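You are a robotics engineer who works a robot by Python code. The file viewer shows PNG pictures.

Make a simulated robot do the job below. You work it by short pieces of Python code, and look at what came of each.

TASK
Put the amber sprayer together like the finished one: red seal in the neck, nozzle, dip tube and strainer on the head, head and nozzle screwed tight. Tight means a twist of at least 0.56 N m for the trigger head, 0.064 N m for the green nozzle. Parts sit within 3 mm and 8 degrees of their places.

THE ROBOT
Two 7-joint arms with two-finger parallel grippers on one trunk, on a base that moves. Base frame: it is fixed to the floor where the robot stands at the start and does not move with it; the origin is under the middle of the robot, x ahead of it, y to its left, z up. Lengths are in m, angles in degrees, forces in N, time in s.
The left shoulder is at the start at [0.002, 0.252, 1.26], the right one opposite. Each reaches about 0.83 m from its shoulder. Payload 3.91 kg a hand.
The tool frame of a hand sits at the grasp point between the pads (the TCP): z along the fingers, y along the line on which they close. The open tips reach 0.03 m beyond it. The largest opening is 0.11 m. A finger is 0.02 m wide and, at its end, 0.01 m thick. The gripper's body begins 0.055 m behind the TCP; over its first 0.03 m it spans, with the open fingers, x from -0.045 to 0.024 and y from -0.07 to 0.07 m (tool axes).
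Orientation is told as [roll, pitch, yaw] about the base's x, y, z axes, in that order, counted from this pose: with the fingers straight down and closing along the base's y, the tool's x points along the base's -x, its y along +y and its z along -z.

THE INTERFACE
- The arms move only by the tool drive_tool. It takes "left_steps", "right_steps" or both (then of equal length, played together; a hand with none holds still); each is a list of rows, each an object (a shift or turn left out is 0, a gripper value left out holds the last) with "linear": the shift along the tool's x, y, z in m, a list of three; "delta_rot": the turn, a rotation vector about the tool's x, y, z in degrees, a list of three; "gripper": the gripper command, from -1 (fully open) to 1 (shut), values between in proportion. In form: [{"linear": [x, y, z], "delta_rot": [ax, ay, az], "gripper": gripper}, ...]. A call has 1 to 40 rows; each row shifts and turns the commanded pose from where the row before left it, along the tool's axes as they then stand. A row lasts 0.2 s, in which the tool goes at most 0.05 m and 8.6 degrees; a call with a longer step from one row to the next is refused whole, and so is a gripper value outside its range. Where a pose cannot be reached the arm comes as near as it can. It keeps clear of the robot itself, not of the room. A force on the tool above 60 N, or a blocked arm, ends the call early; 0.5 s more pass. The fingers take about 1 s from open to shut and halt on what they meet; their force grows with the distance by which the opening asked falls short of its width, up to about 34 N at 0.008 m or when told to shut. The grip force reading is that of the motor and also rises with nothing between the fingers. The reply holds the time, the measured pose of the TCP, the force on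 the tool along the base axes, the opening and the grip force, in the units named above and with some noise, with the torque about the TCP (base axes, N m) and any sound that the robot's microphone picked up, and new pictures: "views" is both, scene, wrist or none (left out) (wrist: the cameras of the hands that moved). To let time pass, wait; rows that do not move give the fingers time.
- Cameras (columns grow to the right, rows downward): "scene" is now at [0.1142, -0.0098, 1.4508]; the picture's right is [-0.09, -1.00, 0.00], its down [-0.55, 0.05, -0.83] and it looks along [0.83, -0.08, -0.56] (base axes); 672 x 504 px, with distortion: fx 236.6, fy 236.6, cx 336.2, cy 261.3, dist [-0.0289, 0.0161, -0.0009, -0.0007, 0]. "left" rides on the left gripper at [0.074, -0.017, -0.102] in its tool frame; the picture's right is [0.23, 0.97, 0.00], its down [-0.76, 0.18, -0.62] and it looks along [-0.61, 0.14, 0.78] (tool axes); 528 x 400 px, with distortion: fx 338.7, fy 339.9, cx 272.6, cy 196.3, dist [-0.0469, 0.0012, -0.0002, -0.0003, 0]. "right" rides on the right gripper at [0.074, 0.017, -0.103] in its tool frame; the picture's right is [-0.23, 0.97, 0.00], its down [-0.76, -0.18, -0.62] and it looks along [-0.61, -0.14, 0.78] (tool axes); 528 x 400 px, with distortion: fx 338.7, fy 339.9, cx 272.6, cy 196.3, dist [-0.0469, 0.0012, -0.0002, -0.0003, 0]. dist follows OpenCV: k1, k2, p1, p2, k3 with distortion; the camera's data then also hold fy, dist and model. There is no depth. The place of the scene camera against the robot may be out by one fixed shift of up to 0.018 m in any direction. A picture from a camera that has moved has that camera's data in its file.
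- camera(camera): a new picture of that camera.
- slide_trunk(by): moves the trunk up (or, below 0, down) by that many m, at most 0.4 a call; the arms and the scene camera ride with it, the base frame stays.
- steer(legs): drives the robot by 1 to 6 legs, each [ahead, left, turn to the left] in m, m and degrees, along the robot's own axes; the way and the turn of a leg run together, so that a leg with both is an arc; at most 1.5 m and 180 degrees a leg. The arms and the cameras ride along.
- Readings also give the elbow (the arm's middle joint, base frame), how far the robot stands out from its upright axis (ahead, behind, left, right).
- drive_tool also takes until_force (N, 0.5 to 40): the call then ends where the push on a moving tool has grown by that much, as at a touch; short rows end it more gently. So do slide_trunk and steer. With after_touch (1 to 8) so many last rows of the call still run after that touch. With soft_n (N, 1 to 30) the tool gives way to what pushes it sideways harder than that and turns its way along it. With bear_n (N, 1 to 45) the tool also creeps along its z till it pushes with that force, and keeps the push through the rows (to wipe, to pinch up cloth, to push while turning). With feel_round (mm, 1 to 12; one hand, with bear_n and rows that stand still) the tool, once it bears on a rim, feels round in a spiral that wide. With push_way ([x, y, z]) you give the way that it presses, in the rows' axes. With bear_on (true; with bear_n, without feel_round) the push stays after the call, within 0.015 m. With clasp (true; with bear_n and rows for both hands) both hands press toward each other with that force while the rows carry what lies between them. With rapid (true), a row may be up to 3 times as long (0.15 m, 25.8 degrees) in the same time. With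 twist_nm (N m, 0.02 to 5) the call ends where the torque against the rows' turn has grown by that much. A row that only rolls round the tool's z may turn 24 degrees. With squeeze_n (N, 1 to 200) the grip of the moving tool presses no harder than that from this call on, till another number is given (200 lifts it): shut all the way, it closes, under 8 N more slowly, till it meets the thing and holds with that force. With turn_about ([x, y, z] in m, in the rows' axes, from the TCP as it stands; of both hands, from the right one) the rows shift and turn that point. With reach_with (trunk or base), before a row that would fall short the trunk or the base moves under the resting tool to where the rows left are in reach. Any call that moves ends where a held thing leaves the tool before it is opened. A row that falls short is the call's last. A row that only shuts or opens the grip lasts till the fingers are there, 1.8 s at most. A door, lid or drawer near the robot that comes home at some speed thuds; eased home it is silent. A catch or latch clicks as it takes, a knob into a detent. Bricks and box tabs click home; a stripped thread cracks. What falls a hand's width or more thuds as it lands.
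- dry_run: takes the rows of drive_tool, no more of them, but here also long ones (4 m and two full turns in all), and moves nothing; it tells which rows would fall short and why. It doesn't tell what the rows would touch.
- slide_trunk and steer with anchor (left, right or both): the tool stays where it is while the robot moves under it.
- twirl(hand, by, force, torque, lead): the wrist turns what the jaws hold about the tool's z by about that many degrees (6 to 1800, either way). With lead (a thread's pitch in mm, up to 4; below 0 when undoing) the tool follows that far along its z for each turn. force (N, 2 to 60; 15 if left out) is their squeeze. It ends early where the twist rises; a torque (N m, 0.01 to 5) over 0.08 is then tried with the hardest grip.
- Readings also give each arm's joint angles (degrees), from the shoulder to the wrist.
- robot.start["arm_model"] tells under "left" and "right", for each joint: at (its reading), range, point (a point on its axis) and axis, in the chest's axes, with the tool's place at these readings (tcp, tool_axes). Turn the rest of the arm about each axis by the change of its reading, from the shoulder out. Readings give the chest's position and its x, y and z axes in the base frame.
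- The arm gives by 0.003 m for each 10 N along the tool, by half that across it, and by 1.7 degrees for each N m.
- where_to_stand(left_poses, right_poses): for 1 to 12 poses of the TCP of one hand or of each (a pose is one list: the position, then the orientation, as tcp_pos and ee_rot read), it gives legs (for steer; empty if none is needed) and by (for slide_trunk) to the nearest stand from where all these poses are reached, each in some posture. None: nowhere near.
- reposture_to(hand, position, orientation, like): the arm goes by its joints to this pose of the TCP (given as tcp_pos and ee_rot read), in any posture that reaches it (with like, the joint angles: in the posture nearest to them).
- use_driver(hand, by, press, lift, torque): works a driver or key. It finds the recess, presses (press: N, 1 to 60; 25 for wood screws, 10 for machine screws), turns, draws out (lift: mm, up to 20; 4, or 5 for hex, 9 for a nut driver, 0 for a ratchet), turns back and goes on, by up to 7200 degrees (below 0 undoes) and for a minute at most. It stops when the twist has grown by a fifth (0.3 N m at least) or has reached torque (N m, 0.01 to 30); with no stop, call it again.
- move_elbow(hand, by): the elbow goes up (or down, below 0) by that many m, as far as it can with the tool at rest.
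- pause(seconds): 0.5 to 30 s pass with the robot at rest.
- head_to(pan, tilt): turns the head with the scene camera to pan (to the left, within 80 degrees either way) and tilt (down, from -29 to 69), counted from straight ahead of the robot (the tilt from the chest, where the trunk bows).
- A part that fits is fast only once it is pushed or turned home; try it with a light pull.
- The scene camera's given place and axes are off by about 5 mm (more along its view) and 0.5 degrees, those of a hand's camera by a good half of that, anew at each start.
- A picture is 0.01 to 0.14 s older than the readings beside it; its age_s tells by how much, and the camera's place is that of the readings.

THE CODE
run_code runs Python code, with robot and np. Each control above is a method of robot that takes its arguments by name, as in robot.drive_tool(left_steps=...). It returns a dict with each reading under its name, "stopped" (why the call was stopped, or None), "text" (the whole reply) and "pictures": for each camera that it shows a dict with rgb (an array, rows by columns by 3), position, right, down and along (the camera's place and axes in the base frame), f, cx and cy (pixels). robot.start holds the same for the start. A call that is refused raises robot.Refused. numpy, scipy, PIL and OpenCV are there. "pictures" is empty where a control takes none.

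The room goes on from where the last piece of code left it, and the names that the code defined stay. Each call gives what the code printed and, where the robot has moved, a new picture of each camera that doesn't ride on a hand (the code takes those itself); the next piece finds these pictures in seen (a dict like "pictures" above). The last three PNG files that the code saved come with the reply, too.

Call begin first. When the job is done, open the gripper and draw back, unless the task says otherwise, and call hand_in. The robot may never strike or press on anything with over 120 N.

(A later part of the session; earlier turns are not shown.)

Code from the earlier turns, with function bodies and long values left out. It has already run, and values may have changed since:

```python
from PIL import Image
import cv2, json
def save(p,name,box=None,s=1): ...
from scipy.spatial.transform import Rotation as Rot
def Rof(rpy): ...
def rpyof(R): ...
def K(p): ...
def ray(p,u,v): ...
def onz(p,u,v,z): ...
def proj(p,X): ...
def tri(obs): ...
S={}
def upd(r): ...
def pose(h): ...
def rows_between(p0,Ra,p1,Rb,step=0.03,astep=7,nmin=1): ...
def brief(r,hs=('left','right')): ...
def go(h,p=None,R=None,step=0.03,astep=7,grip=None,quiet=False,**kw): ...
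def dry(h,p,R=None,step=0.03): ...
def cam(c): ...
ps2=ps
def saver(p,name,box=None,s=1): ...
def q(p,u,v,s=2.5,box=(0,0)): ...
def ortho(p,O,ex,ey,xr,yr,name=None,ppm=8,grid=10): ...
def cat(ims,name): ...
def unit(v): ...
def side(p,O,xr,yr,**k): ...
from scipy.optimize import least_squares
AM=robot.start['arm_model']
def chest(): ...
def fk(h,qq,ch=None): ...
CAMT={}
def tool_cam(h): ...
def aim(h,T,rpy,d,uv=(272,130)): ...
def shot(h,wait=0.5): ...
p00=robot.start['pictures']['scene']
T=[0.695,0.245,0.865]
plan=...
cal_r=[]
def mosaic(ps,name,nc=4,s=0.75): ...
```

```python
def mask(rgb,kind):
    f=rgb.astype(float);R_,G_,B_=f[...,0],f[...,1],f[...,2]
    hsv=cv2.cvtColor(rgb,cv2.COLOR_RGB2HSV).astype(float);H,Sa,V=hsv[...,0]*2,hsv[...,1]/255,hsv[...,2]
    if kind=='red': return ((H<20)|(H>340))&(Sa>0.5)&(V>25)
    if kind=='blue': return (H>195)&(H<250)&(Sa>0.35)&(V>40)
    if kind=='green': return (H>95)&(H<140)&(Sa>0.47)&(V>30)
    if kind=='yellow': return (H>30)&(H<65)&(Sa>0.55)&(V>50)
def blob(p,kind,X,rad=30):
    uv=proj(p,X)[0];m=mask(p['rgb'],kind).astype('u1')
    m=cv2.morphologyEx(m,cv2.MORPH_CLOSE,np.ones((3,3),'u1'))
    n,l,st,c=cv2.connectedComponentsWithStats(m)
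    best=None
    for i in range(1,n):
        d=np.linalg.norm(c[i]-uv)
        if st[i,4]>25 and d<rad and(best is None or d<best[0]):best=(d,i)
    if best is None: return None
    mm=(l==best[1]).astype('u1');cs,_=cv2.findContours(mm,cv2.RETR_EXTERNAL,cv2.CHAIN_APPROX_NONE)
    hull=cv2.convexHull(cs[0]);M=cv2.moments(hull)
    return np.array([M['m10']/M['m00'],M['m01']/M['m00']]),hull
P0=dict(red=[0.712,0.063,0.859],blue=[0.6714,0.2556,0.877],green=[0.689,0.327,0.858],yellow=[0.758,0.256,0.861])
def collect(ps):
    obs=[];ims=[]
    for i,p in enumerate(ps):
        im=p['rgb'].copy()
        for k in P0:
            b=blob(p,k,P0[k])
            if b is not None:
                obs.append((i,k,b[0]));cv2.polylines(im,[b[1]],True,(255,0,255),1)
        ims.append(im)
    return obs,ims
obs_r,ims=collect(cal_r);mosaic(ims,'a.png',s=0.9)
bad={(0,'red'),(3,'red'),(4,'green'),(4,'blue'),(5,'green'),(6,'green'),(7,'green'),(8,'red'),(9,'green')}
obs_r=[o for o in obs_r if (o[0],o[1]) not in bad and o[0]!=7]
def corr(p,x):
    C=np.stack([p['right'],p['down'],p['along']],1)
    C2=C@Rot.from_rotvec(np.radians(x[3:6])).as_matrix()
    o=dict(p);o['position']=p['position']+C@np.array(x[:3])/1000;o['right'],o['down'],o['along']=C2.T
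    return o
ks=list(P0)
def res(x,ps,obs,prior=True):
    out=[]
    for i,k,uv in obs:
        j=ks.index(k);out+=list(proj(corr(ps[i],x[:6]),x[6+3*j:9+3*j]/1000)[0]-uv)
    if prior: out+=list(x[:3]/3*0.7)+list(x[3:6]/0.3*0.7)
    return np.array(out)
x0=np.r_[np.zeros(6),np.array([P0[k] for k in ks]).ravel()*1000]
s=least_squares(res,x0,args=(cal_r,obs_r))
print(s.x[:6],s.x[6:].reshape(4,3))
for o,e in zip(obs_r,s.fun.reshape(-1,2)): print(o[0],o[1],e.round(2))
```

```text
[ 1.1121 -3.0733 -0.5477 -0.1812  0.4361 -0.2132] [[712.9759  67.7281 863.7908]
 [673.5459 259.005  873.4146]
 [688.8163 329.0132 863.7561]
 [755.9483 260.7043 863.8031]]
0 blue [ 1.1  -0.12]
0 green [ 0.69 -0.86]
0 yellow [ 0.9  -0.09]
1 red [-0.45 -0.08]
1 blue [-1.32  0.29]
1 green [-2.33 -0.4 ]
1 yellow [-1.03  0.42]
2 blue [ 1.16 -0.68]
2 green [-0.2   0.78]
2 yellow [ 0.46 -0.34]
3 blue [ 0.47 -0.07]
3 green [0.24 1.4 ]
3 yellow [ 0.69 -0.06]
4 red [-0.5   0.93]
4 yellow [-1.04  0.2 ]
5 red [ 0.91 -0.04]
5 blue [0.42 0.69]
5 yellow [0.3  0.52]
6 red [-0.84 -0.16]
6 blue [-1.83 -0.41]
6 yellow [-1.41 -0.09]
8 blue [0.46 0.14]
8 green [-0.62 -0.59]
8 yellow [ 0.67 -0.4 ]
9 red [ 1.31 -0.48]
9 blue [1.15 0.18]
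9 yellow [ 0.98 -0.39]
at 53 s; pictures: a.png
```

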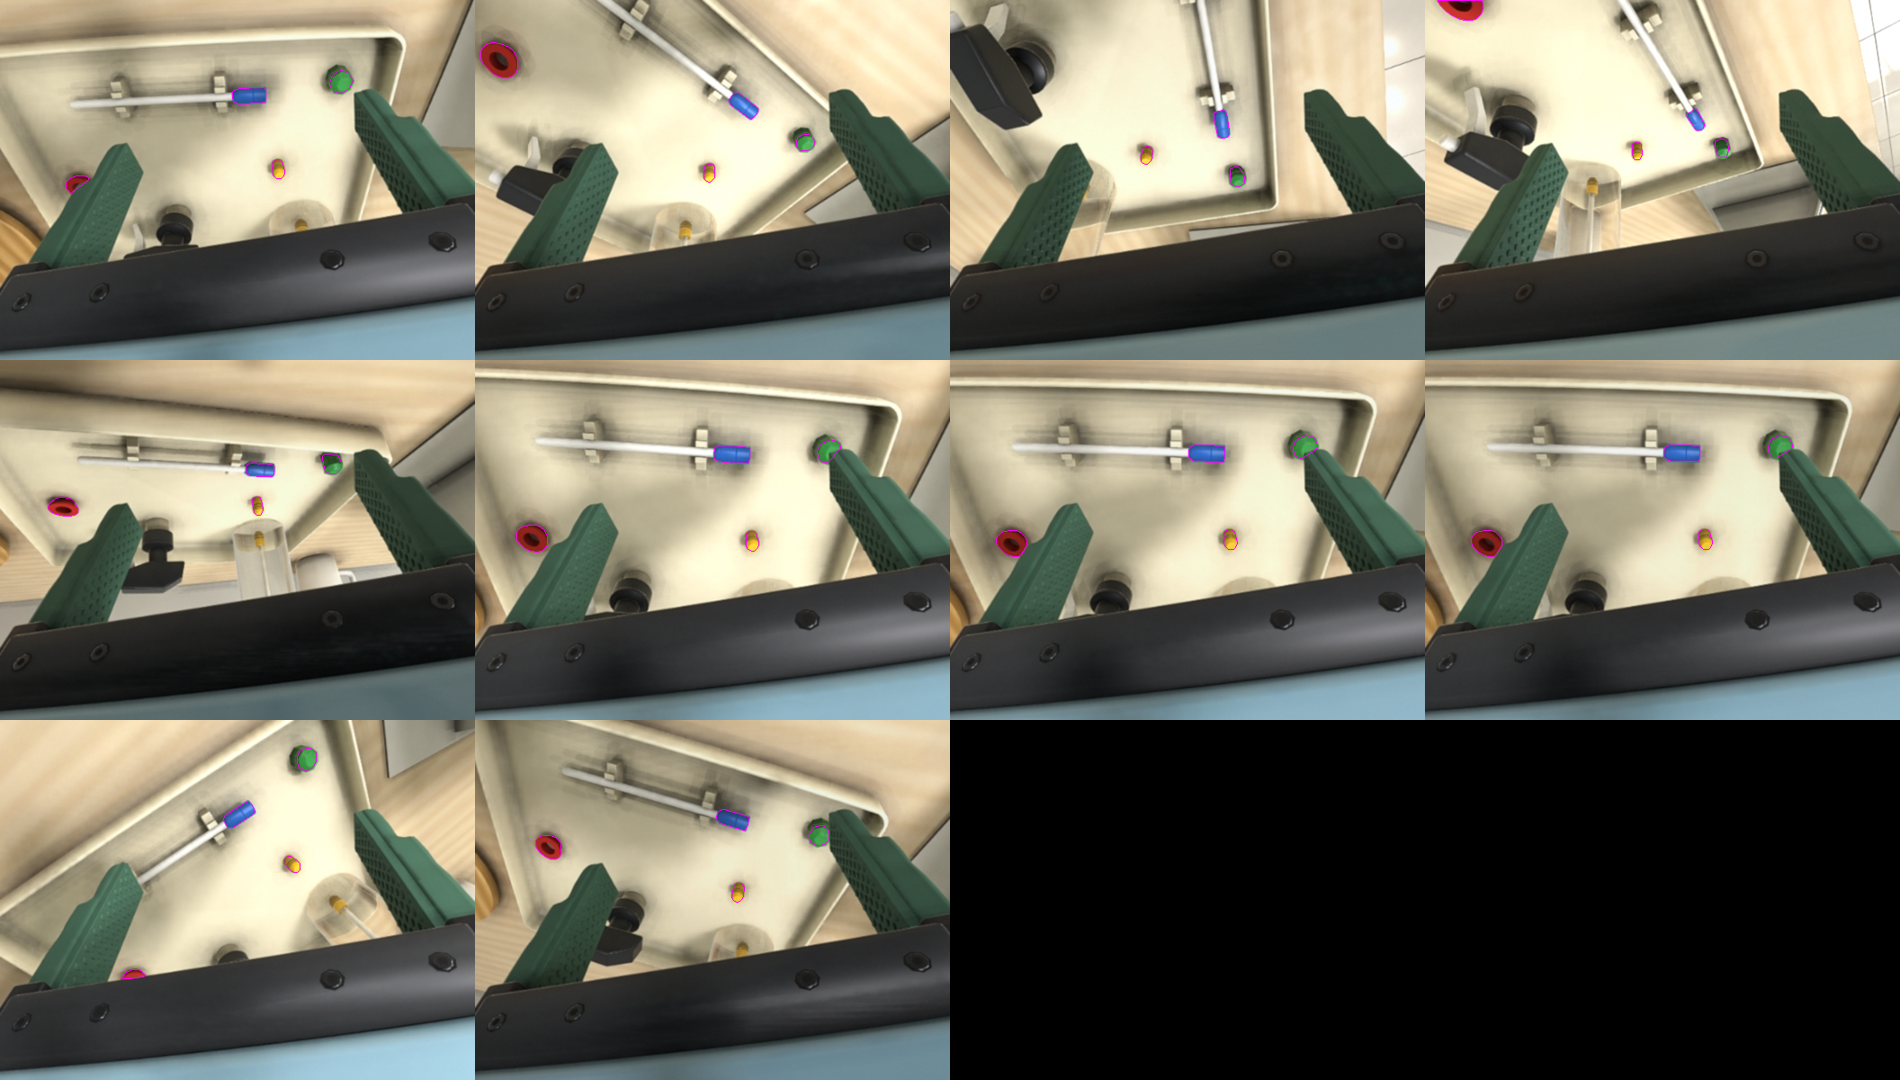

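```python
XC={'right':s.x[:6].copy(),'left':np.zeros(6)}
PX={k:s.x[6+3*j:9+3*j]/1000 for j,k in enumerate(ks)}
def shot(h,wait=0.5):
    upd(robot.pause(seconds=wait));p=cam(h);p['h']=h;p['S']=dict(S)
    c=corr(p,XC[h]) if h in XC else p
    c['raw']=p;return c
def report(p):
    h=p['h'];t=np.array(p['S'][h+'_tcp_pos']);R=Rof(p['S'][h+'_ee_rot'])
    f,Rf,_=fk(h,p['S'][h+'_joint angles'],(np.array(p['S']['chest position']),np.array(p['S']['chest axes']).T))
    e=[(blob(p,k,PX[k])[0]-proj(p,PX[k])[0]).round(1) for k in('blue','yellow')]
    print('camInTool',(R.T@(p['raw']['position']-t)*1000).round(1),'fk-tcp',((f-t)*1000).round(1),'res',e, t, p['S'][h+'_ee_rot'])
go('right',[0.65,0.22,1.0],[0,0,-6],quiet=True)
for d in [(0,0.01,0),(0,0.01,0),(0,-0.01,0),(0,-0.01,0),(0.01,0,0),(-0.01,0,0),(0,0,0),(0,0,0),(0,0,0.01),(0,0,-0.01)]:
    upd(robot.drive_tool(right_steps=[{'linear':list(map(float,pose('right')[1].T@np.array(d)))}]))
    print(d,end=' ');report(shot('right'))
```

```text
(0, 0.01, 0) camInTool [  72.9   18.5 -102.3] fk-tcp [ 0.1 -1.  -1. ] res [array([-0. , -0.9]), array([-0.5, -0.5])] [0.6497 0.2308 0.9981] [0.2, 0.2, -5.8]
(0, 0.01, 0) camInTool [  73.2   18.2 -102.9] fk-tcp [-0.2 -0.  -0.4] res [array([-1. , -0.1]), array([-1. ,  0.1])] [0.6502 0.24   0.9979] [0.1, 0.3, -5.8]
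(0, -0.01, 0) camInTool [  73.7   18.7 -103.2] fk-tcp [ 0.1 -0.9 -0.3] res [array([ 0.1, -0.7]), array([-0.5, -0.4])] [0.6505 0.2302 0.9979] [0.1, 0.3, -5.8]
(0, -0.01, 0) camInTool [  74.5   18.7 -101.4] fk-tcp [-0.7 -0.2 -1.2] res [array([-0.2, -2.3]), array([-0.6, -2. ])] [0.6507 0.22   0.9988] [0.1, 0.3, -5.8]
(0.01, 0, 0) camInTool [  73.3   19.  -103.6] fk-tcp [0.4 0.4 0.4] res [array([-0.7, -1.2]), array([-0.7, -0.9])] [0.6591 0.2201 0.9975] [0.1, 0.3, -5.8]
(-0.01, 0, 0) camInTool [ 73.7  19.4 -99.6] fk-tcp [ 1.  -0.  -2.4] res [array([-0.3, -2.7]), array([-0.4, -1.9])] [0.6493 0.2204 1.0006] [0.1, 0.3, -5.8]
(0, 0, 0) camInTool [ 73.6  19.3 -99.7] fk-tcp [ 1.1 -0.  -2.4] res [array([-0.4, -2.7]), array([-0.5, -1.9])] [0.6493 0.2204 1.0006] [0.1, 0.2, -5.8]
(0, 0, 0) camInTool [ 73.7  19.3 -99.6] fk-tcp [ 1.  -0.  -2.4] res [array([-0.4, -2.6]), array([-0.4, -2. ])] [0.6494 0.2204 1.0006] [0.1, 0.3, -5.8]
(0, 0, 0.01) camInTool [  71.5   18.9 -103. ] fk-tcp [-0.3 -0.6 -0.7] res [array([1.3, 1.6]), array([0.7, 1.1])] [0.6503 0.2211 1.008 ] [0.1, 0.3, -5.8]
(0, 0, -0.01) camInTool [  75.2   18.6 -102.5] fk-tcp [-0.9 -0.6  0.1] res [array([-1.7, -2.4]), array([-1.5, -2.1])] [0.6516 0.2206 0.9979] [0.2, 0.2, -5.8]
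at 65 s; pictures: scene
```

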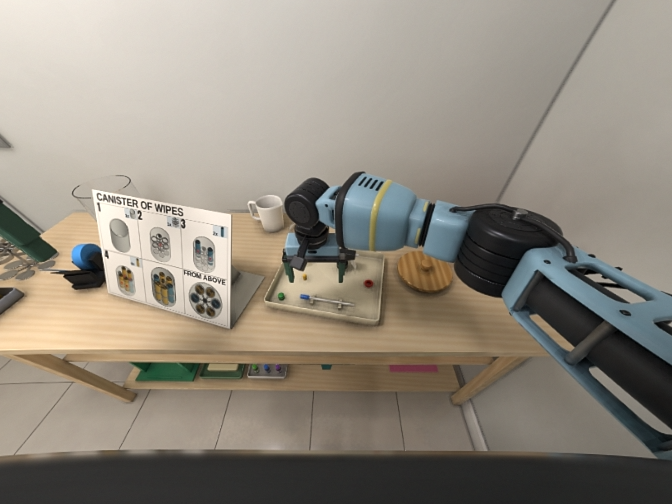

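```python
LOG=[];EST={};FKB={'left':np.zeros(3),'right':np.zeros(3)}
def meas(h):
    t=np.array(S[h+'_tcp_pos']);f,Rf,_=fk(h,S[h+'_joint angles'])
    f=f-Rf@FKB[h]
    return 0.35*t+0.65*f,0.4**2
def reset(h):
    z,v=meas(h);EST[h]=[z,v]
def pose(h):
    if h not in EST: reset(h)
    return EST[h][0].copy(),Rof(S[h+'_ee_rot'])
def drive(h,rows,settle=True,**kw):
    p,R=pose(h);d=np.zeros(3);L=0;A=0
    for w in rows:
        l=np.array(w.get('linear',[0,0,0]),float);a=np.array(w.get('delta_rot',[0,0,0]),float)
        d+=R@l;L+=np.linalg.norm(l);A+=np.linalg.norm(a);R=R@Rot.from_rotvec(np.radians(a)).as_matrix()
    r=upd(robot.drive_tool(**{h+'_steps':rows},**kw))
    LOG.append((h,dict(S)))
    z,vz=meas(h);p=p+d;v=EST[h][1]+(0.1**2 if L+A>0 else 0)+(3*L)**2+(0.008*A)**2
    special=any(k in kw for k in('bear_n','soft_n','turn_about'))
    if r['stopped'] or special or np.linalg.norm(z-p)>0.002+2*np.sqrt(v)/1000: EST[h]=[z,vz]
    elif L+A>0:
        k=v/(v+vz);EST[h]=[p+k*(z-p),(1-k)*v]
    return r
def go(h,p=None,R=None,step=0.03,astep=7,grip=None,quiet=False,fine=False,**kw):
    p0,Ra=pose(h)
    p=p0 if p is None else np.array(p,float)
    if R is None: R=Ra
    elif np.shape(R)==(3,): R=Rof(R)
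    rows=rows_between(p0,Ra,p,R,step,astep)
    if grip is not None: rows[0]['gripper']=float(grip)
    for i in range(0,len(rows),40):
        r=drive(h,rows[i:i+40],**kw)
        if r['stopped']: break
    if fine and not r['stopped']:
        for i in range(2):
            p0,Ra=pose(h)
            if np.linalg.norm(p0-p)>0.005: break
            if np.linalg.norm(p0-p)<0.0002 and np.degrees(Rot.from_matrix(Ra.T@R).magnitude())<0.12: break
            r=drive(h,rows_between(p0,Ra,p,R))
    e=np.linalg.norm(pose(h)[0]-p);ea=np.degrees(Rot.from_matrix(pose(h)[1].T@R).magnitude())
    if (e>0.004 or ea>2) and not r['stopped']: print('!! SHORT',h,round(e,4),round(ea,1))
    if not quiet or r['stopped']: brief(r,(h,))
    return r
def rel(h,d,step=0.03,quiet=False,**kw):
    p,R=pose(h);d=np.array(d,float);n=int(max(1,np.ceil(np.linalg.norm(d)/step)))
    r=drive(h,[{'linear':list(map(float,R.T@d/n))}]*n,**kw)
    if not quiet or r['stopped']: brief(r,(h,))
    return r
def mkcam(p):
    h=p['h'];t,R=p['tool'];c,C=CAMT[h];o=dict(p)
    o['position']=t+R@c
    o['right'],o['down'],o['along']=p['rawaxes']
    return corr(o,XC[h])
def shot(h,wait=0.5):
    if wait: upd(robot.pause(seconds=wait))
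    p=cam(h);p['h']=h;p['S']=dict(S)
    if h=='scene': return p
    p['tool']=pose(h);p['rawpos']=p['position'].copy();p['rawaxes']=(p['right'].copy(),p['down'].copy(),p['along'].copy())
    return mkcam(p)
CAMT['right']=(np.array([0.0738,0.0188,-0.1025]),CAMT['right'][1]);XC['right']=np.zeros(6)
T=[0.695,0.21,0.865]
plan=[([0,0,-6],.25),([0,0,35],.27),([0,0,75],.27),([0,0,100],.27),([0,-20,60],.30),([0,-25,10],.27),([0,5,0],.22),([10,0,-45],.24),([15,0,-75],.25),([25,0,-20],.27),([25,-15,20],.25),([-8,0,10],.30)]
cal_r=[]
for rpy,d in plan:
    p,R=aim('right',T,rpy,d)
    r=go('right',p,R,quiet=True)
    if r['stopped']: break
    cal_r.append(shot('right'));print(rpy,p,(cal_r[-1]['tool'][1].T@(cal_r[-1]['rawpos']-cal_r[-1]['tool'][0])*1000).round(1))
obs_r,ims=collect(cal_r);mosaic(ims,'a.png',s=0.9)
```

```text
[0, 0, -6] [0.6575 0.2217 0.9842] [  72.8   18.4 -101.8]
[0, 0, 35] [0.6504 0.1908 1.002 ] [  72.5   18.2 -103.7]
[0, 0, 75] [0.6731 0.1666 1.002 ] [  70.7   17.7 -102.2]
[0, 0, 100] [0.6935 0.1614 1.002 ] [  71.8   15.3 -102.2]
[0, -20, 60] [0.627  0.1184 0.9978] [  70.9   18.5 -101.2]
[0, -25, 10] [0.5938 0.2022 0.969 ] [  73.    17.5 -101.9]
[0, 5, 0] [0.6781 0.2146 0.9595] [  72.6   18.5 -102.4]
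[10, 0, -45] [0.662  0.2252 0.9748] [  74.5   19.4 -102.3]
[15, 0, -75] [0.6624 0.2412 0.9822] [  74.4   18.1 -101.5]
[25, 0, -20] [0.6336 0.1803 0.9933] [  74.    17.7 -101. ]
[25, -15, 20] [0.6477 0.1467 0.9626] [  73.6   18.6 -102. ]
[-8, 0, 10] [0.6287 0.2346 1.0252] [  73.5   19.3 -102.5]
at 92 s; pictures: scene, a.png
```

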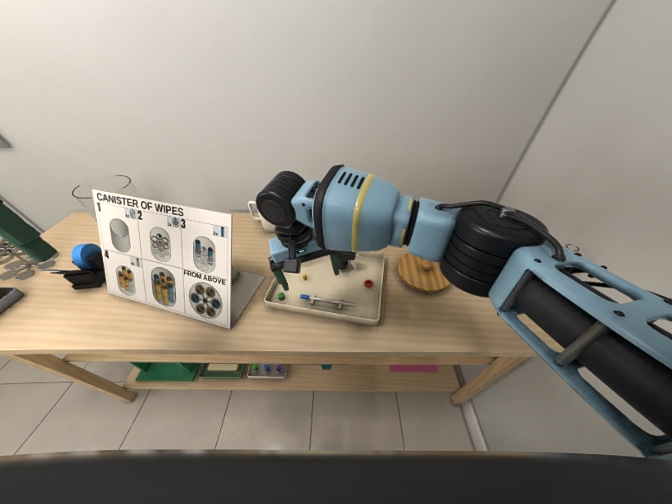

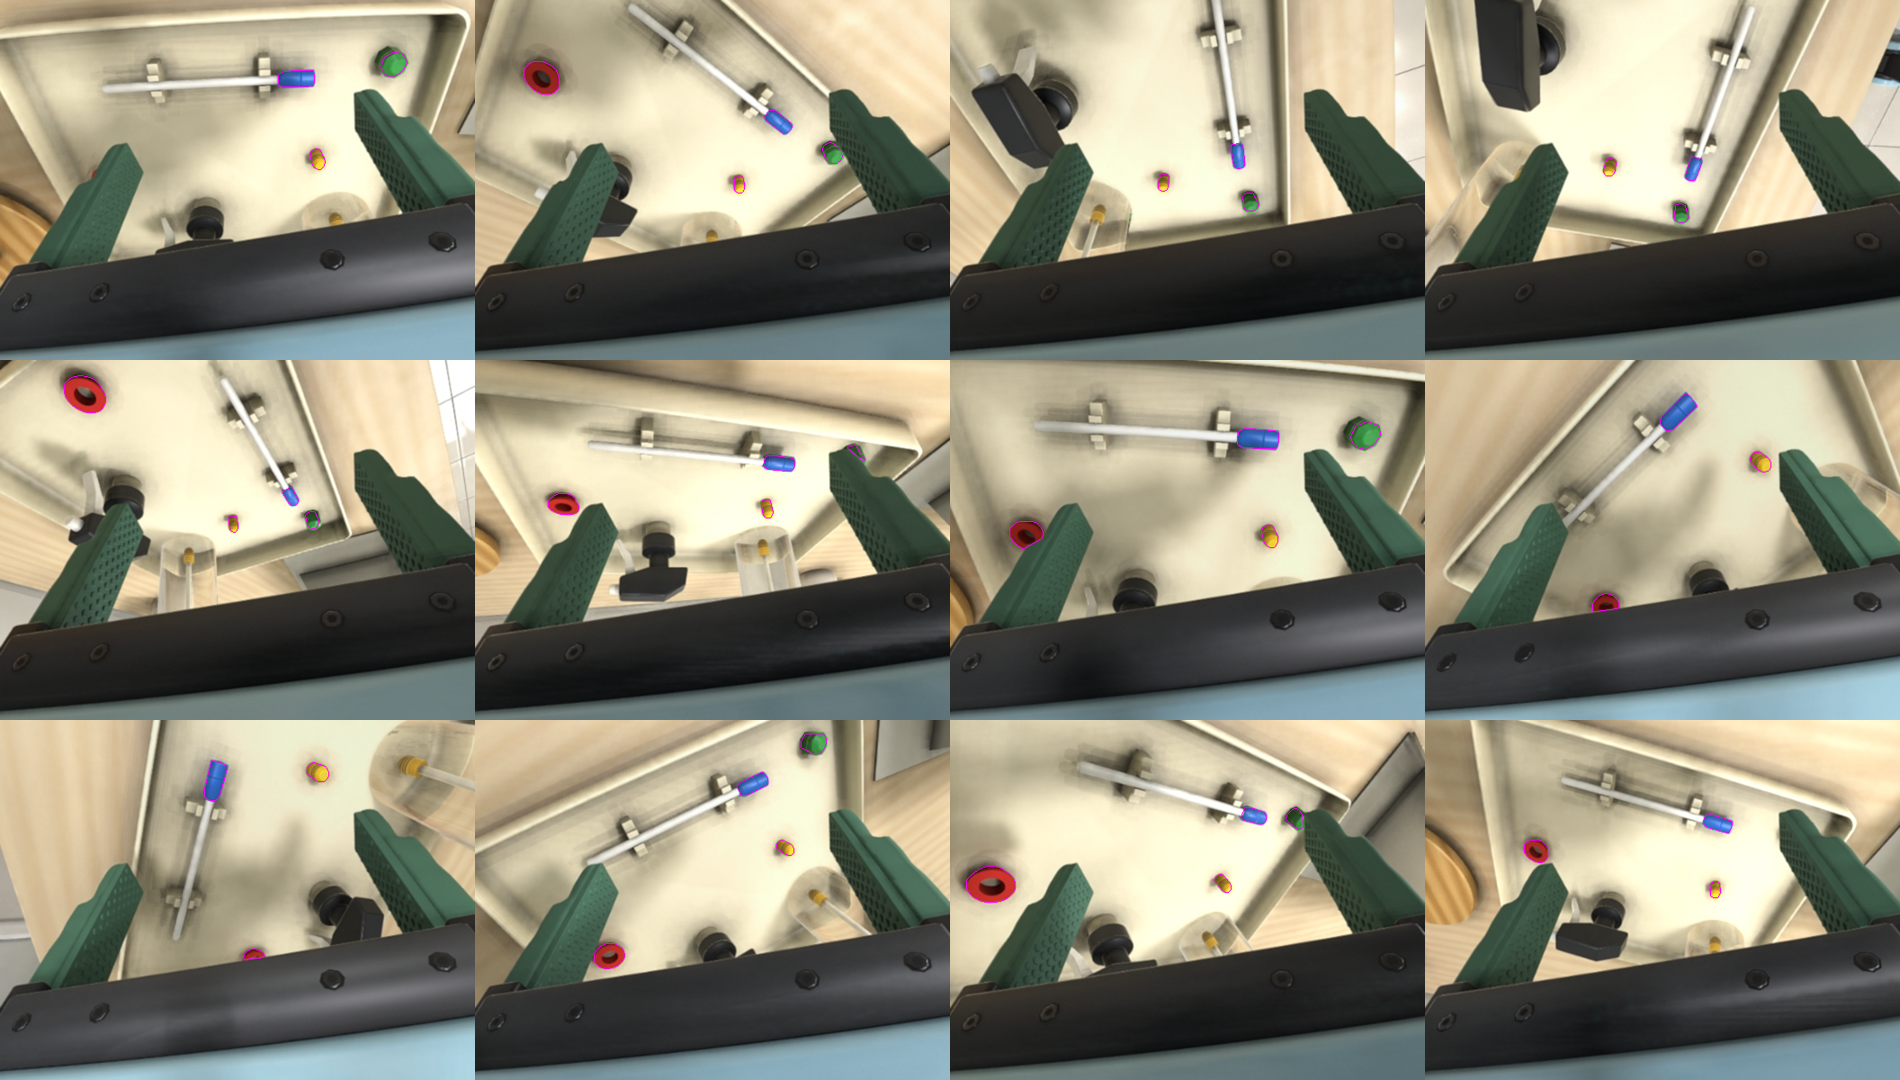

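```python
def fkstats(h):
    A=[];b=[];ang=[]
    for hh,s_ in LOG:
        if hh!=h: continue
        f,Rf,_=fk(h,s_[h+'_joint angles'],(np.array(s_['chest position']),np.array(s_['chest axes']).T))
        A.append(np.c_[Rf,np.eye(3)]);b.append((f-np.array(s_[h+'_tcp_pos']))*1000);ang.append(np.degrees(Rot.from_matrix(Rf.T@Rof(s_[h+'_ee_rot'])).as_rotvec()))
    A=np.vstack(A);bb=np.concatenate(b)
    x=np.linalg.lstsq(np.vstack([A,np.eye(6)*0.7]),np.r_[bb,np.zeros(6)],rcond=None)[0]
    print(len(b),'tool,base bias',x,'rms',np.std(bb-A@x),np.std(bb),'ang',np.mean(ang,0),np.std(ang,0));return np.array(b)
print(fkstats('right').round(1))
bad={(1,'green'),(5,'green'),(6,'red'),(7,'red'),(8,'red'),(10,'green'),(0,'red')}
ob=[o for o in obs_r if (o[0],o[1]) not in bad]
s=least_squares(res,x0,args=(cal_r,ob))
print(s.x[:6],s.x[6:].reshape(4,3),np.std(s.fun))
for o,e in zip(ob,s.fun.reshape(-1,2)): print(o[0],o[1],e.round(2),end='; ')
```

```text
12 tool,base bias [ 0.6343  0.3601  0.2926  0.5297 -0.2284  0.0879] rms 0.6796449028128714 0.7727914197744463 ang [-0.0077 -0.0217 -0.0363] [0.0732 0.0553 0.1014]
[[ 0.1  0.9 -1. ]
 [-0.5 -1.3 -0.1]
 [-0.7 -1.9 -0.7]
 [ 0.3 -0.1 -0.8]
 [ 0.4 -1.2 -0.8]
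 [-0.6 -0.5 -0.3]
 [ 0.1 -0.8  0.7]
 [-0.2  0.4  1. ]
 [ 1.   0.7  0.6]
 [-0.   0.1 -0.3]
 [ 0.6  1.7  0.3]
 [ 0.5  1.  -0.9]]
[ 2.0034 -2.6844  1.1609 -0.2357  0.0797  0.1323] [[712.2124  66.1001 862.2441]
 [673.6596 258.4879 873.0716]
 [688.951  327.9142 863.5098]
 [755.0151 259.0791 864.1175]] 0.5481473827330786
0 blue [ 1.4  -0.26]; 0 green [ 0.59 -1.57]; 0 yellow [ 1.18 -0.21]; 1 red [0.35 0.26]; 1 blue [-0.08  0.49]; 1 yellow [-0.04  0.18]; 2 blue [ 0.17 -0.05]; 2 green [-0.79  1.02]; 2 yellow [-0.1  -0.11]; 3 blue [ 0.58 -0.11]; 3 green [-0.93  0.28]; 3 yellow [ 0.2  -0.26]; 4 red [ 0.1  -0.25]; 4 blue [ 0.01 -0.57]; 4 green [0.38 0.44]; 4 yellow [ 0.43 -0.46]; 5 red [ 0.08 -0.08]; 5 blue [-0.75  0.94]; 5 yellow [-0.1   0.05]; 6 blue [ 0.13 -0.44]; 6 green [-1.88 -0.63]; 6 yellow [-0.32 -0.06]; 7 blue [ 0.6 -0.2]; 7 yellow [0.61 0.09]; 8 blue [-0.52  0.1 ]; 8 yellow [-0.    0.39]; 9 red [-0.26 -0.25]; 9 blue [-0.71  0.56]; 9 green [1.05 0.64]; 9 yellow [-0.19  0.24]; 10 red [-0.07  0.83]; 10 blue [-0.36  0.28]; 10 yellow [0.19 0.13]; 11 red [-0.22 -0.64]; 11 blue [-0.27 -0.26]; 11 yellow [-0.41 -0.37];
at 92 s; pictures: none, as the robot has not moved
```

```python
XC['right']=s.x[:6].copy();PX={k:s.x[6+3*j:9+3*j]/1000 for j,k in enumerate(ks)}
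FKB['right']=np.array([0.0006,0.0003,0.0002])
cal_r=[mkcam(p) for p in cal_r]
r=go('right',[0.5,-0.02,1.1],[0,0,-6]);print(r['right_elbow'])
r=go('left',[0.54,0.33,1.2],[0,0,-6]);print(r['left_elbow'],r['left_joint angles'])
pl=shot('left');save(pl,'a.png',None,2)
```

```text
t=94.3 stopped=None
 right p=[0.5027, -0.0216, 1.0986] rpy=[0.0, 0.0, -5.8] F=[-0.8, 0.6, 0.1] M=[-0.03, 0.01, 0.01] w=0.1097 gf=0.1
 {"right joints allow a turn about the tool's z of": [90.0, -240.0], 'stops so far': 1}
[0.3641, -0.2887, 1.2324]
t=96.8 stopped=None
 left p=[0.5398, 0.3288, 1.2033] rpy=[0.2, 0.0, -5.9] F=[1.0, -0.6, 0.1] M=[0.0, 0.02, -0.01] w=0.11 gf=0.1
 {"left joints allow a turn about the tool's z of": [60.0, -290.0], 'stops so far': 1}
[0.4262, 0.6076, 1.4515] [-38.4, 143.6, 60.5, 116.0, -58.0, 76.5, -113.7]
at 97 s; pictures: scene, a.png
```

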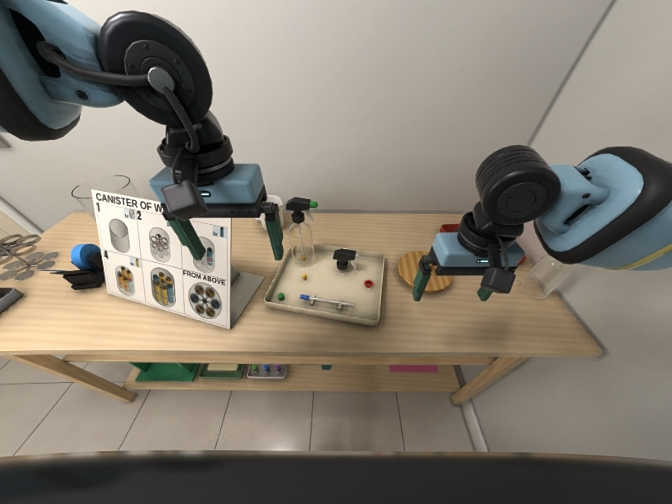

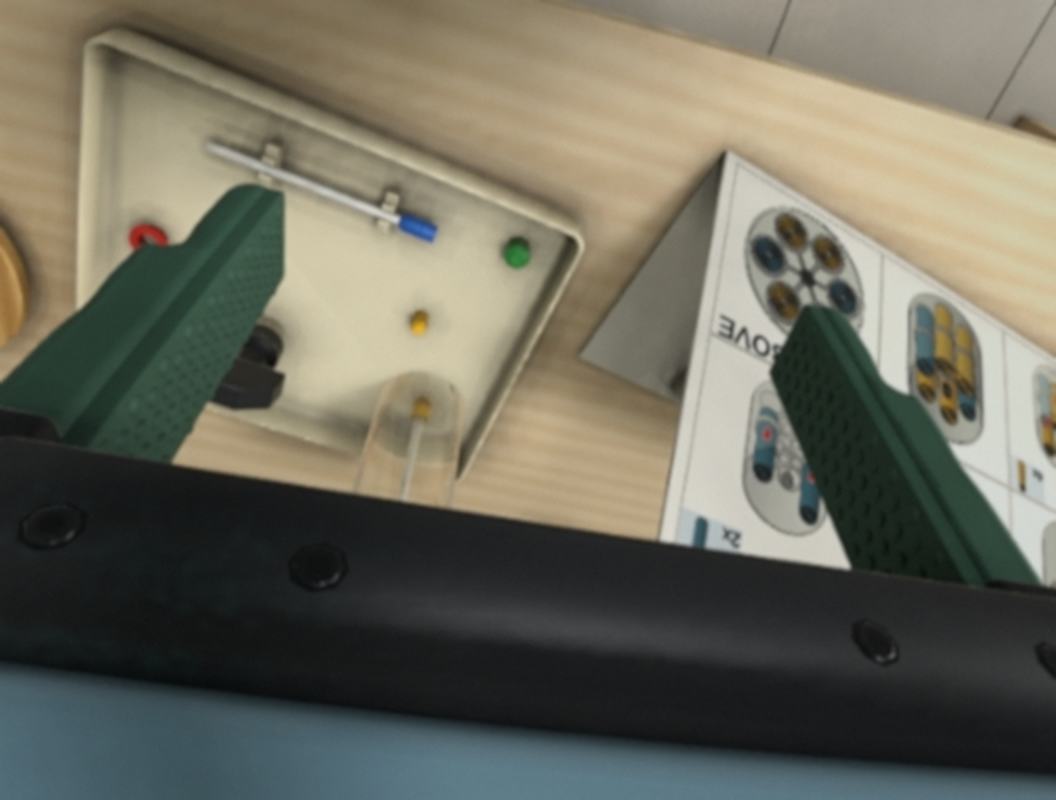

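```python
ps=shot('scene',0)
def iks(h,p,R,n=60,seed=0,elb=None):
    if np.shape(R)==(3,): R=Rof(R)
    rg=np.array(AM[h]['range']);rng=np.random.default_rng(seed);out=[];ch=chest()
    for i in range(n):
        q0=rng.uniform(rg[:,0]+5,rg[:,1]-5)
        def f(qq):
            a,B,pts=fk(h,qq,ch);e=np.r_[(a-p)*1000,np.degrees(Rot.from_matrix(B.T@R).as_rotvec())*3]
            if elb is not None: e=np.r_[e,(pts[3]-elb)*5]
            return e
        s_=least_squares(f,q0,bounds=(rg[:,0]+2,rg[:,1]-2),max_nfev=40)
        if np.linalg.norm(s_.fun[:6])<1:
            if not any(np.abs(s_.x-o).max()<12 for o in out): out.append(s_.x)
    for o in out: print(o.round(0),'elbow',fk(h,o,ch)[2][3].round(3))
    return out
iks('left',np.array([0.5,0.33,1.2]),[0,0,-6],n=25,elb=np.array([0.35,0.62,1.4]))
X,e=tri([(pl,363,76),(ps,230.5,328)]);print('sign foot',X,e)
# edge plane from left camera, crossed with scene ray to the top corner
o1,d1=ray(pl,363,76);_,d2=ray(pl,330,270);n=np.cross(d1,d2);o,d=ray(ps,231,214);print('sign top',o+d*((o1-o)@n)/(d@n))
save(ps,'a.png',(200,180,360,340),6)
```

```text
[ -40.  140.   66.  124.  -60.   78. -106.] elbow [0.421 0.624 1.44 ]
[ 133.   42. -106.  124.  -63.   83. -103.] elbow [0.435 0.631 1.412]
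[ 130.   42. -103.  124.  116.  -85.   78.] elbow [0.441 0.633 1.401]
[-40. 140.  66. 124. 120. -78.  74.] elbow [0.421 0.624 1.44 ]
sign foot [0.5934 0.4368 0.8942] [0.0108, 0.0108]
sign top [0.9238 0.4529 1.0174]
at 97 s; pictures: a.png
```

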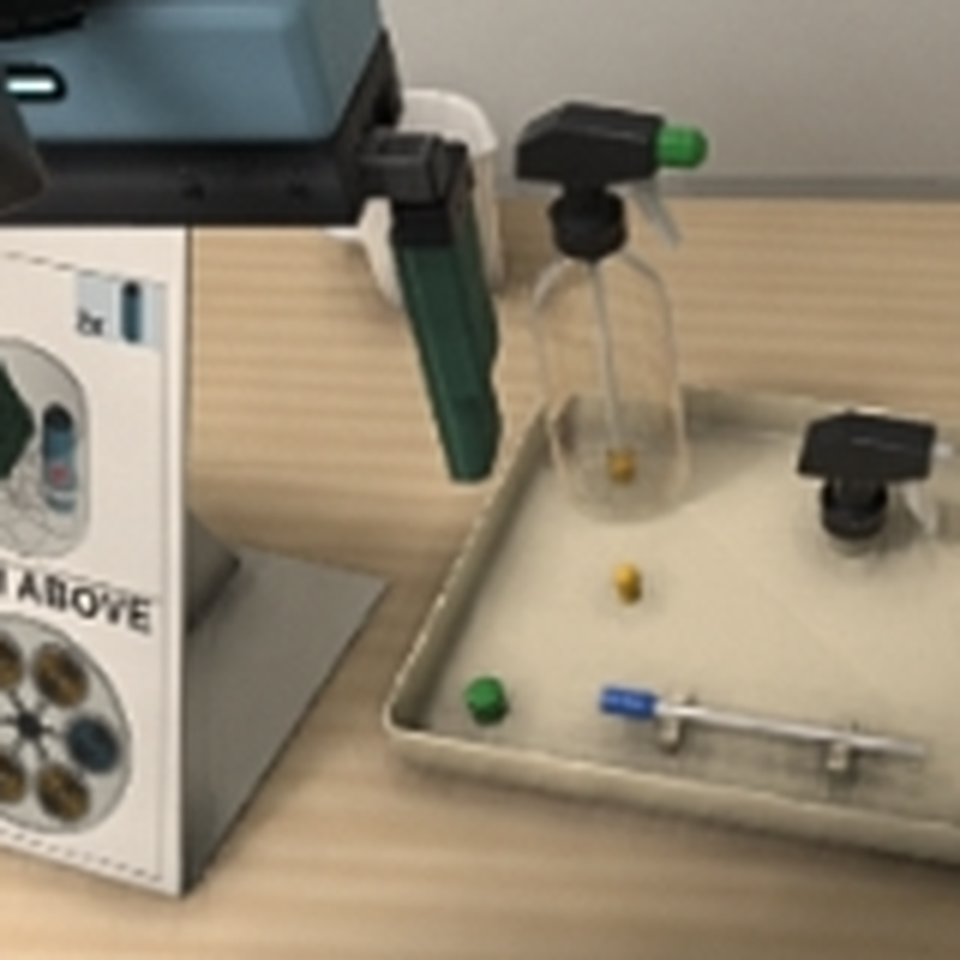

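```python
r=go('left',[0.44,0.45,1.25],[0,0,-6]);print(r['left_elbow'],r['left_joint angles'])
sol=iks('left',np.array([0.44,0.45,1.25]),[0,0,-6],n=25,elb=np.array([0.3,0.72,1.42]))
```

```text
t=99.0 stopped=None
 left p=[0.439, 0.4514, 1.2492] rpy=[-0.1, -0.2, -6.1] F=[-0.8, 0.2, 0.0] M=[0.03, -0.01, 0.01] w=0.11 gf=0.1
 {"left joints allow a turn about the tool's z of": [60.0, -310.0], 'stops so far': 1}
[0.3127, 0.7345, 1.4023] [-21.3, 116.0, 60.1, 134.7, -53.3, 92.9, -115.5]
[ -14.  119.   52.  134.  -52.   90. -118.] elbow [0.302 0.726 1.424]
[ 159.   64. -120.  134.  -53.   93. -116.] elbow [0.315 0.73  1.406]
[-14. 119.  52. 134. 128. -90.  62.] elbow [0.302 0.726 1.424]
[ 146.   66. -105.  134.  125.  -98.   68.] elbow [0.335 0.734 1.379]
[ 157.   64. -117.  134.  127.  -94.   65.] elbow [0.319 0.731 1.401]
at 99 s; pictures: scene
```

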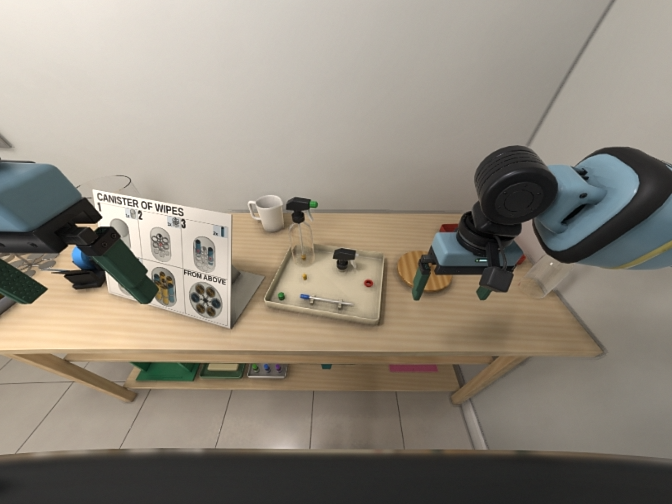

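```python
try:
    r=upd(robot.reposture_to(hand='left',position=[0.44,0.45,1.25],orientation=[0,0,-6],like=[150,65,-110,134,-54,96,-113]));reset('left');print(r['text'])
except robot.Refused as e: print('refused',e)
```

```text
t: 105.8
left_tcp_pos: [0.4409, 0.4502, 1.2503]
left_ee_rot: [0.0, 0.1, -5.8]
left_force: [0.2, 0.6, -0.8]
left_moment: [0.0, 0.03, 0.0]
left_grip_width: 0.11
left_finger_force: 0.0
left_joint angles: [145.2, 65.9, -103.4, 134.3, -54.6, 98.8, -110.9]
left_elbow: [0.3376, 0.738, 1.378]
right_tcp_pos: [0.5004, -0.0221, 1.0996]
right_ee_rot: [-0.2, 0.0, -5.7]
right_force: [0.5, 0.0, -0.2]
right_moment: [0.03, -0.01, 0.01]
right_grip_width: 0.1097
right_finger_force: 0.2
right_joint angles: [89.1, 46.5, -75.4, 122.5, 90.1, -100.4, 75.0]
right_elbow: [0.3666, -0.2928, 1.2358]
trunk travel left (down, up): [-0.515, 0.0]
robot x, y, heading: [0.164, 0.2097, -6.2]
stands out: [0.403, 0.28, 0.611, 0.544]
chest position: [0.1482, 0.2063, 1.2631]
chest axes: [[0.9873, -0.1041, -0.1201], [0.1049, 0.9945, -0.0001], [0.1195, -0.0125, 0.9928]]
head pan, tilt: [-0.1, 44.9]
stops so far: 1
at 106 s; pictures: scene
```

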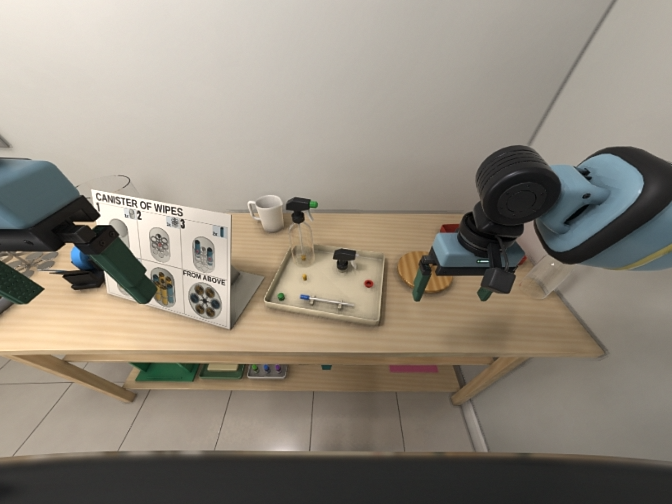

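```python
CAMT['left']=(np.array([0.0742,-0.0168,-0.1018]),CAMT['left'][1])
r=go('right',[0.5,-0.08,1.1],[0,0,-6],quiet=True);print(r['right_elbow'])
go('left',[0.5,0.3,1.2],[0,-30,20],quiet=True);sg1=shot('left')
go('left',[0.58,0.2,1.1],[0,-35,50],quiet=True);sg2=shot('left')
T=[0.695,0.2,0.865]
plan=[([0,0,-6],.25),([0,0,35],.27),([0,0,75],.27),([0,0,100],.27),([0,-20,60],.30),([0,-25,0],.27),([0,5,0],.22),([0,0,-45],.25),([0,-10,-60],.28),([-20,0,-10],.25),([15,0,0],.25)]
cal_l=[]
for rpy,d in plan:
    p,R=aim('left',T,rpy,d)
    r=go('left',p,R,quiet=True)
    if r['stopped']: break
    cal_l.append(shot('left'));print(rpy,p,(cal_l[-1]['tool'][1].T@(cal_l[-1]['rawpos']-cal_l[-1]['tool'][0])*1000).round(1),r['left_elbow'])
obs_l,ims=collect(cal_l);mosaic(ims,'a.png',s=0.9)
mosaic([sg1,sg2],'b.png',2,1.5)
```

```text
[0.3209, -0.3255, 1.2357]
[0, 0, -6] [0.6553 0.1956 0.9847] [  75.8  -18.  -101.4] [0.5246, 0.4554, 1.2802]
[0, 0, 35] [0.6617 0.1638 1.0024] [  74.8  -16.5 -101.5] [0.5231, 0.4212, 1.289]
[0, 0, 75] [0.6928 0.1509 1.0024] [  73.2  -18.  -102.1] [0.5229, 0.3905, 1.2807]
[0, 0, 100] [0.7137 0.1545 1.0024] [  74.8  -18.5 -103. ] [0.5205, 0.378, 1.2714]
[0, -20, 60] [0.6498 0.0945 0.998 ] [  72.6  -17.6 -102.8] [0.4901, 0.3015, 1.2721]
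[0, -25, 0] [0.5934 0.1894 0.9692] [  74.7  -18.1 -102.5] [0.5216, 0.4387, 1.3256]
[0, 5, 0] [0.6778 0.1945 0.9599] [  74.1  -18.1 -102.5] [0.5242, 0.4302, 1.2575]
[0, 0, -45] [0.6614 0.2215 0.9847] [  73.6  -19.3 -103.7] [0.5265, 0.4784, 1.2799]
[0, -10, -60] [0.6464 0.261  0.9999] [  74.   -19.2 -103.4] [0.5087, 0.5533, 1.298]
[-20, 0, -10] [0.6623 0.2392 0.9804] [  75.9  -18.  -102.6] [0.5158, 0.5465, 1.2618]
[15, 0, 0] [0.656  0.1608 0.9784] [  72.2  -17.9 -101.7] [0.514, 0.3569, 1.2806]
at 137 s; pictures: scene, a.png, b.png
```

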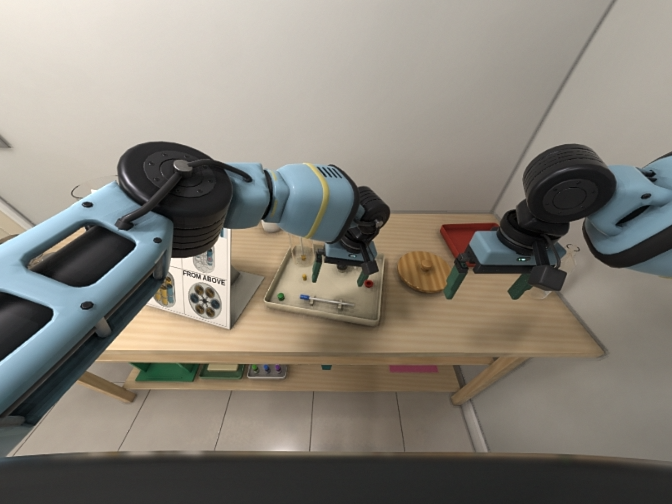

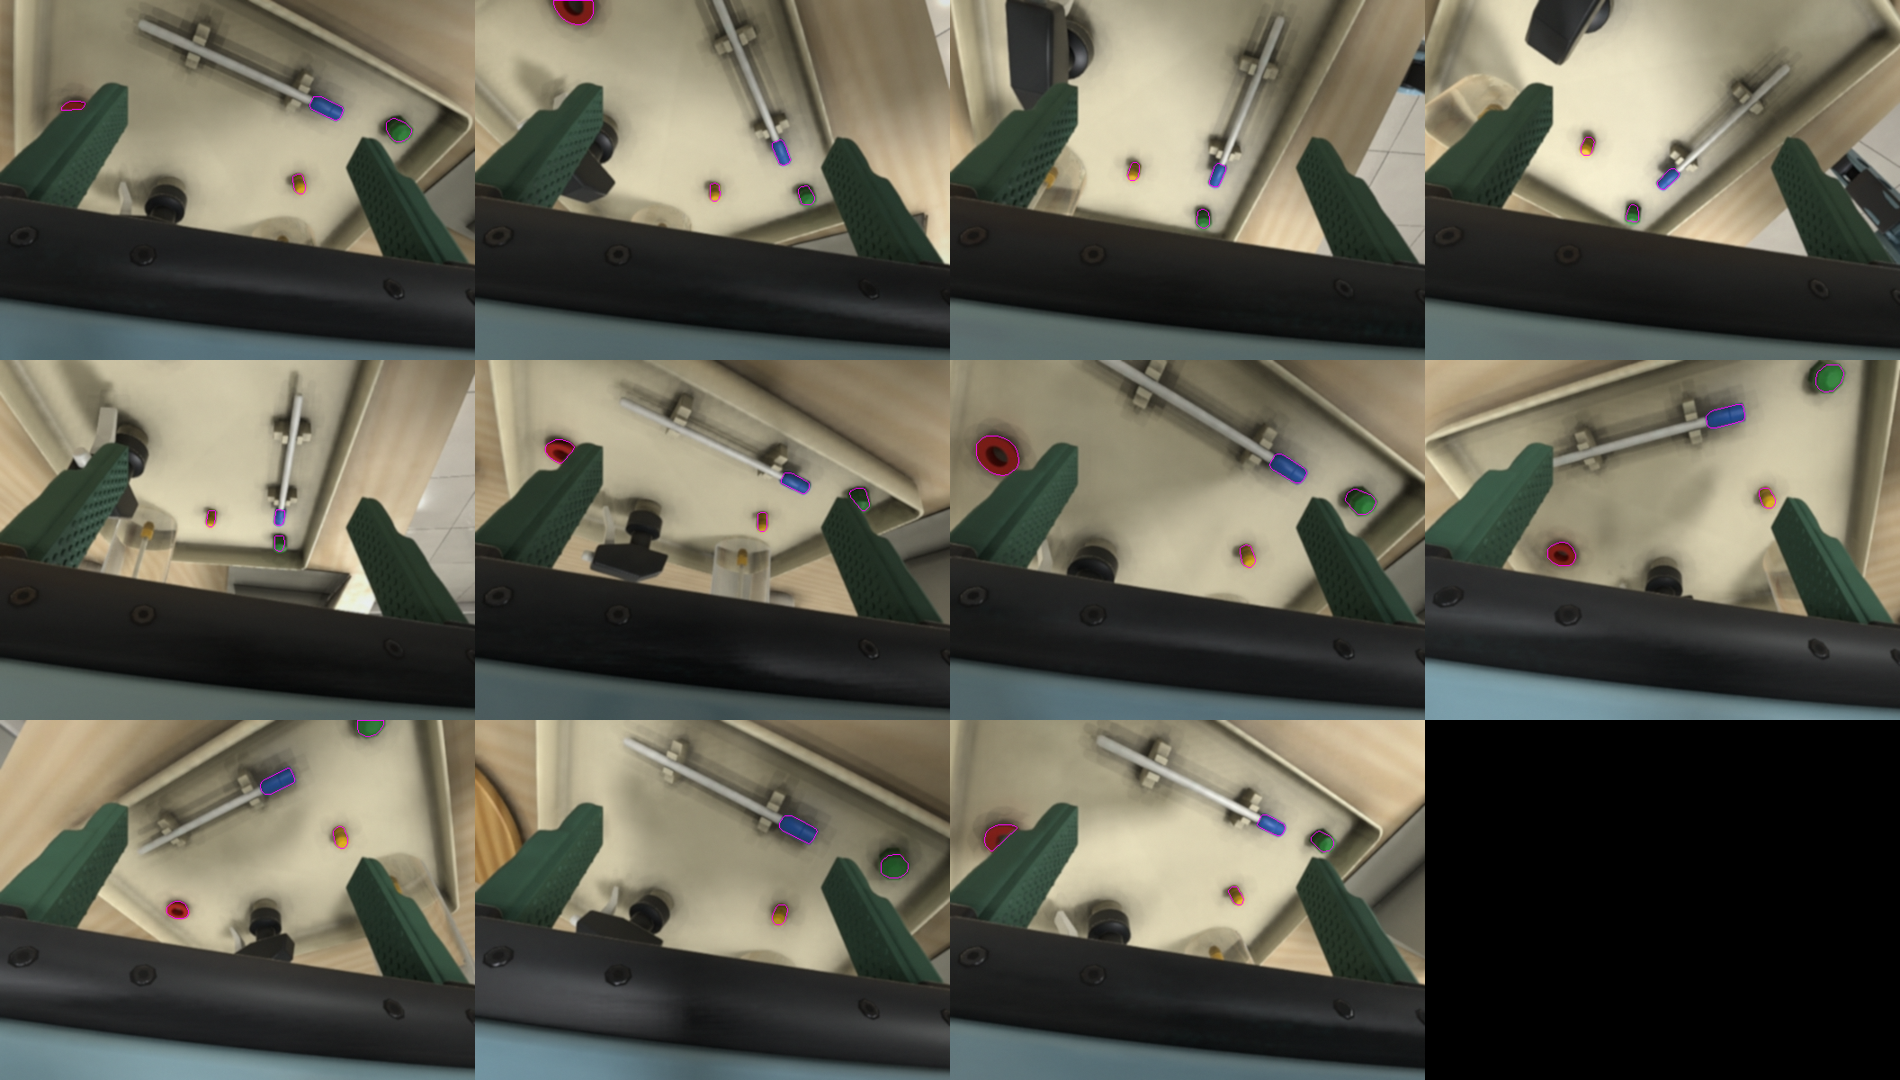

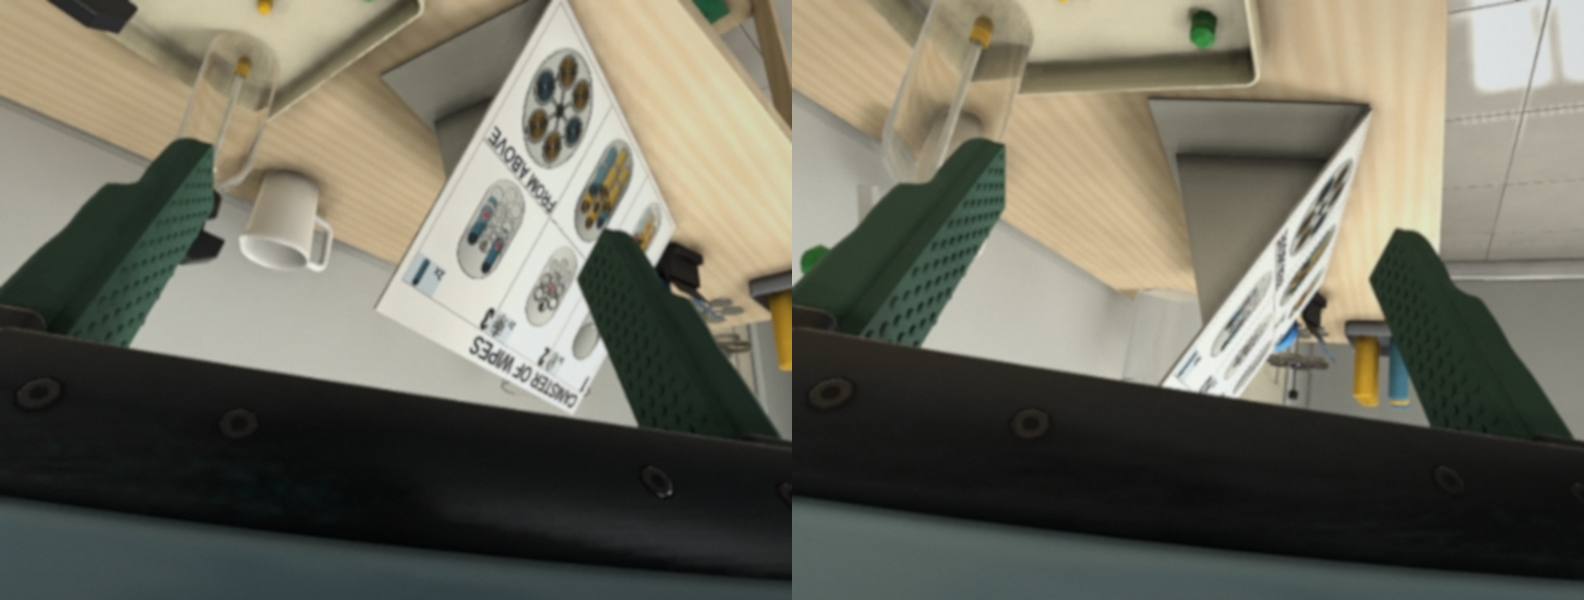

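```python
fkstats('left');
badl={(0,'red'),(1,'red'),(5,'red'),(5,'green'),(8,'green'),(10,'red')}
obl=[o for o in obs_l if (o[0],o[1]) not in badl]
XC['right']=np.zeros(6);XC['left']=np.zeros(6)
cr=[mkcam(p) for p in cal_r];cl=[mkcam(p) for p in cal_l]
s2=least_squares(res,x0,args=(cl,obl));print(s2.x[:6],s2.x[6:].reshape(4,3),np.std(s2.fun))
def res2(x):
    w=lambda ob:np.r_[np.repeat([0.4 if o[1]=='green' else 1 for o in ob],2),np.ones(6)]
    return np.r_[res(np.r_[x[:6],x[12:]],cr,ob)*w(ob),res(np.r_[x[6:12],x[12:]],cl,obl)*w(obl)]
s3=least_squares(res2,np.r_[np.zeros(6),x0]);print(s3.x[:6],s3.x[6:12],s3.x[12:].reshape(4,3),np.std(s3.fun))
XC['right']=s3.x[:6].copy();XC['left']=s3.x[6:12].copy();PX={k:s3.x[12+3*j:15+3*j]/1000 for j,k in enumerate(ks)}
cal_r=[mkcam(p) for p in cal_r];cal_l=[mkcam(p) for p in cal_l];sg1=mkcam(sg1);sg2=mkcam(sg2);pl=mkcam(pl)
print('sign foot',tri([q(sg2,1369-792,105,1.5),(pl,363,76)]))
o1,d1=ray(sg2,(1369-792)/1.5,105/1.5);_,d2=ray(sg2,(1162-792)/1.5,385/1.5);n=np.cross(d1,d2);o,d=ray(sg1,377/1.5,308/1.5);print('sign top',o+d*((o1-o)@n)/(d@n))
for h in XC:
    c,C=CAMT[h];print(h,c+C@XC[h][:3]/1000)
```

```text
15 tool,base bias [-0.4778  0.9744 -0.3022 -0.2264 -0.9361 -0.1155] rms 0.8162568011827511 0.9574927876975852 ang [-0.0164 -0.0006 -0.0248] [0.0905 0.0851 0.0629]
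[-0.1719 -0.2588 -0.9416 -0.2549 -0.1986 -0.0863] [[711.6515  60.2902 859.9459]
 [672.6381 259.4565 873.0182]
 [688.277  330.0666 863.3237]
 [755.7493 259.4445 864.4525]] 0.7817716883964493
[ 2.3585 -1.656  -1.7581 -0.1508 -0.0424  0.3006] [ 0.4796  0.6457  2.2299 -0.0674 -0.2783 -0.1367] [[711.1726  64.448  862.9908]
 [673.3657 258.962  873.5567]
 [688.87   328.7733 863.8847]
 [755.3892 259.1369 864.7079]] 0.6109323004779234
sign foot (array([0.6048, 0.4581, 0.8521]), [0.0005, 0.0005])
sign top [0.7383 0.4014 1.1172]
right [ 0.0756  0.0216 -0.1028]
left [ 0.0725 -0.0159 -0.1005]
at 137 s; pictures: none, as the robot has not moved
```

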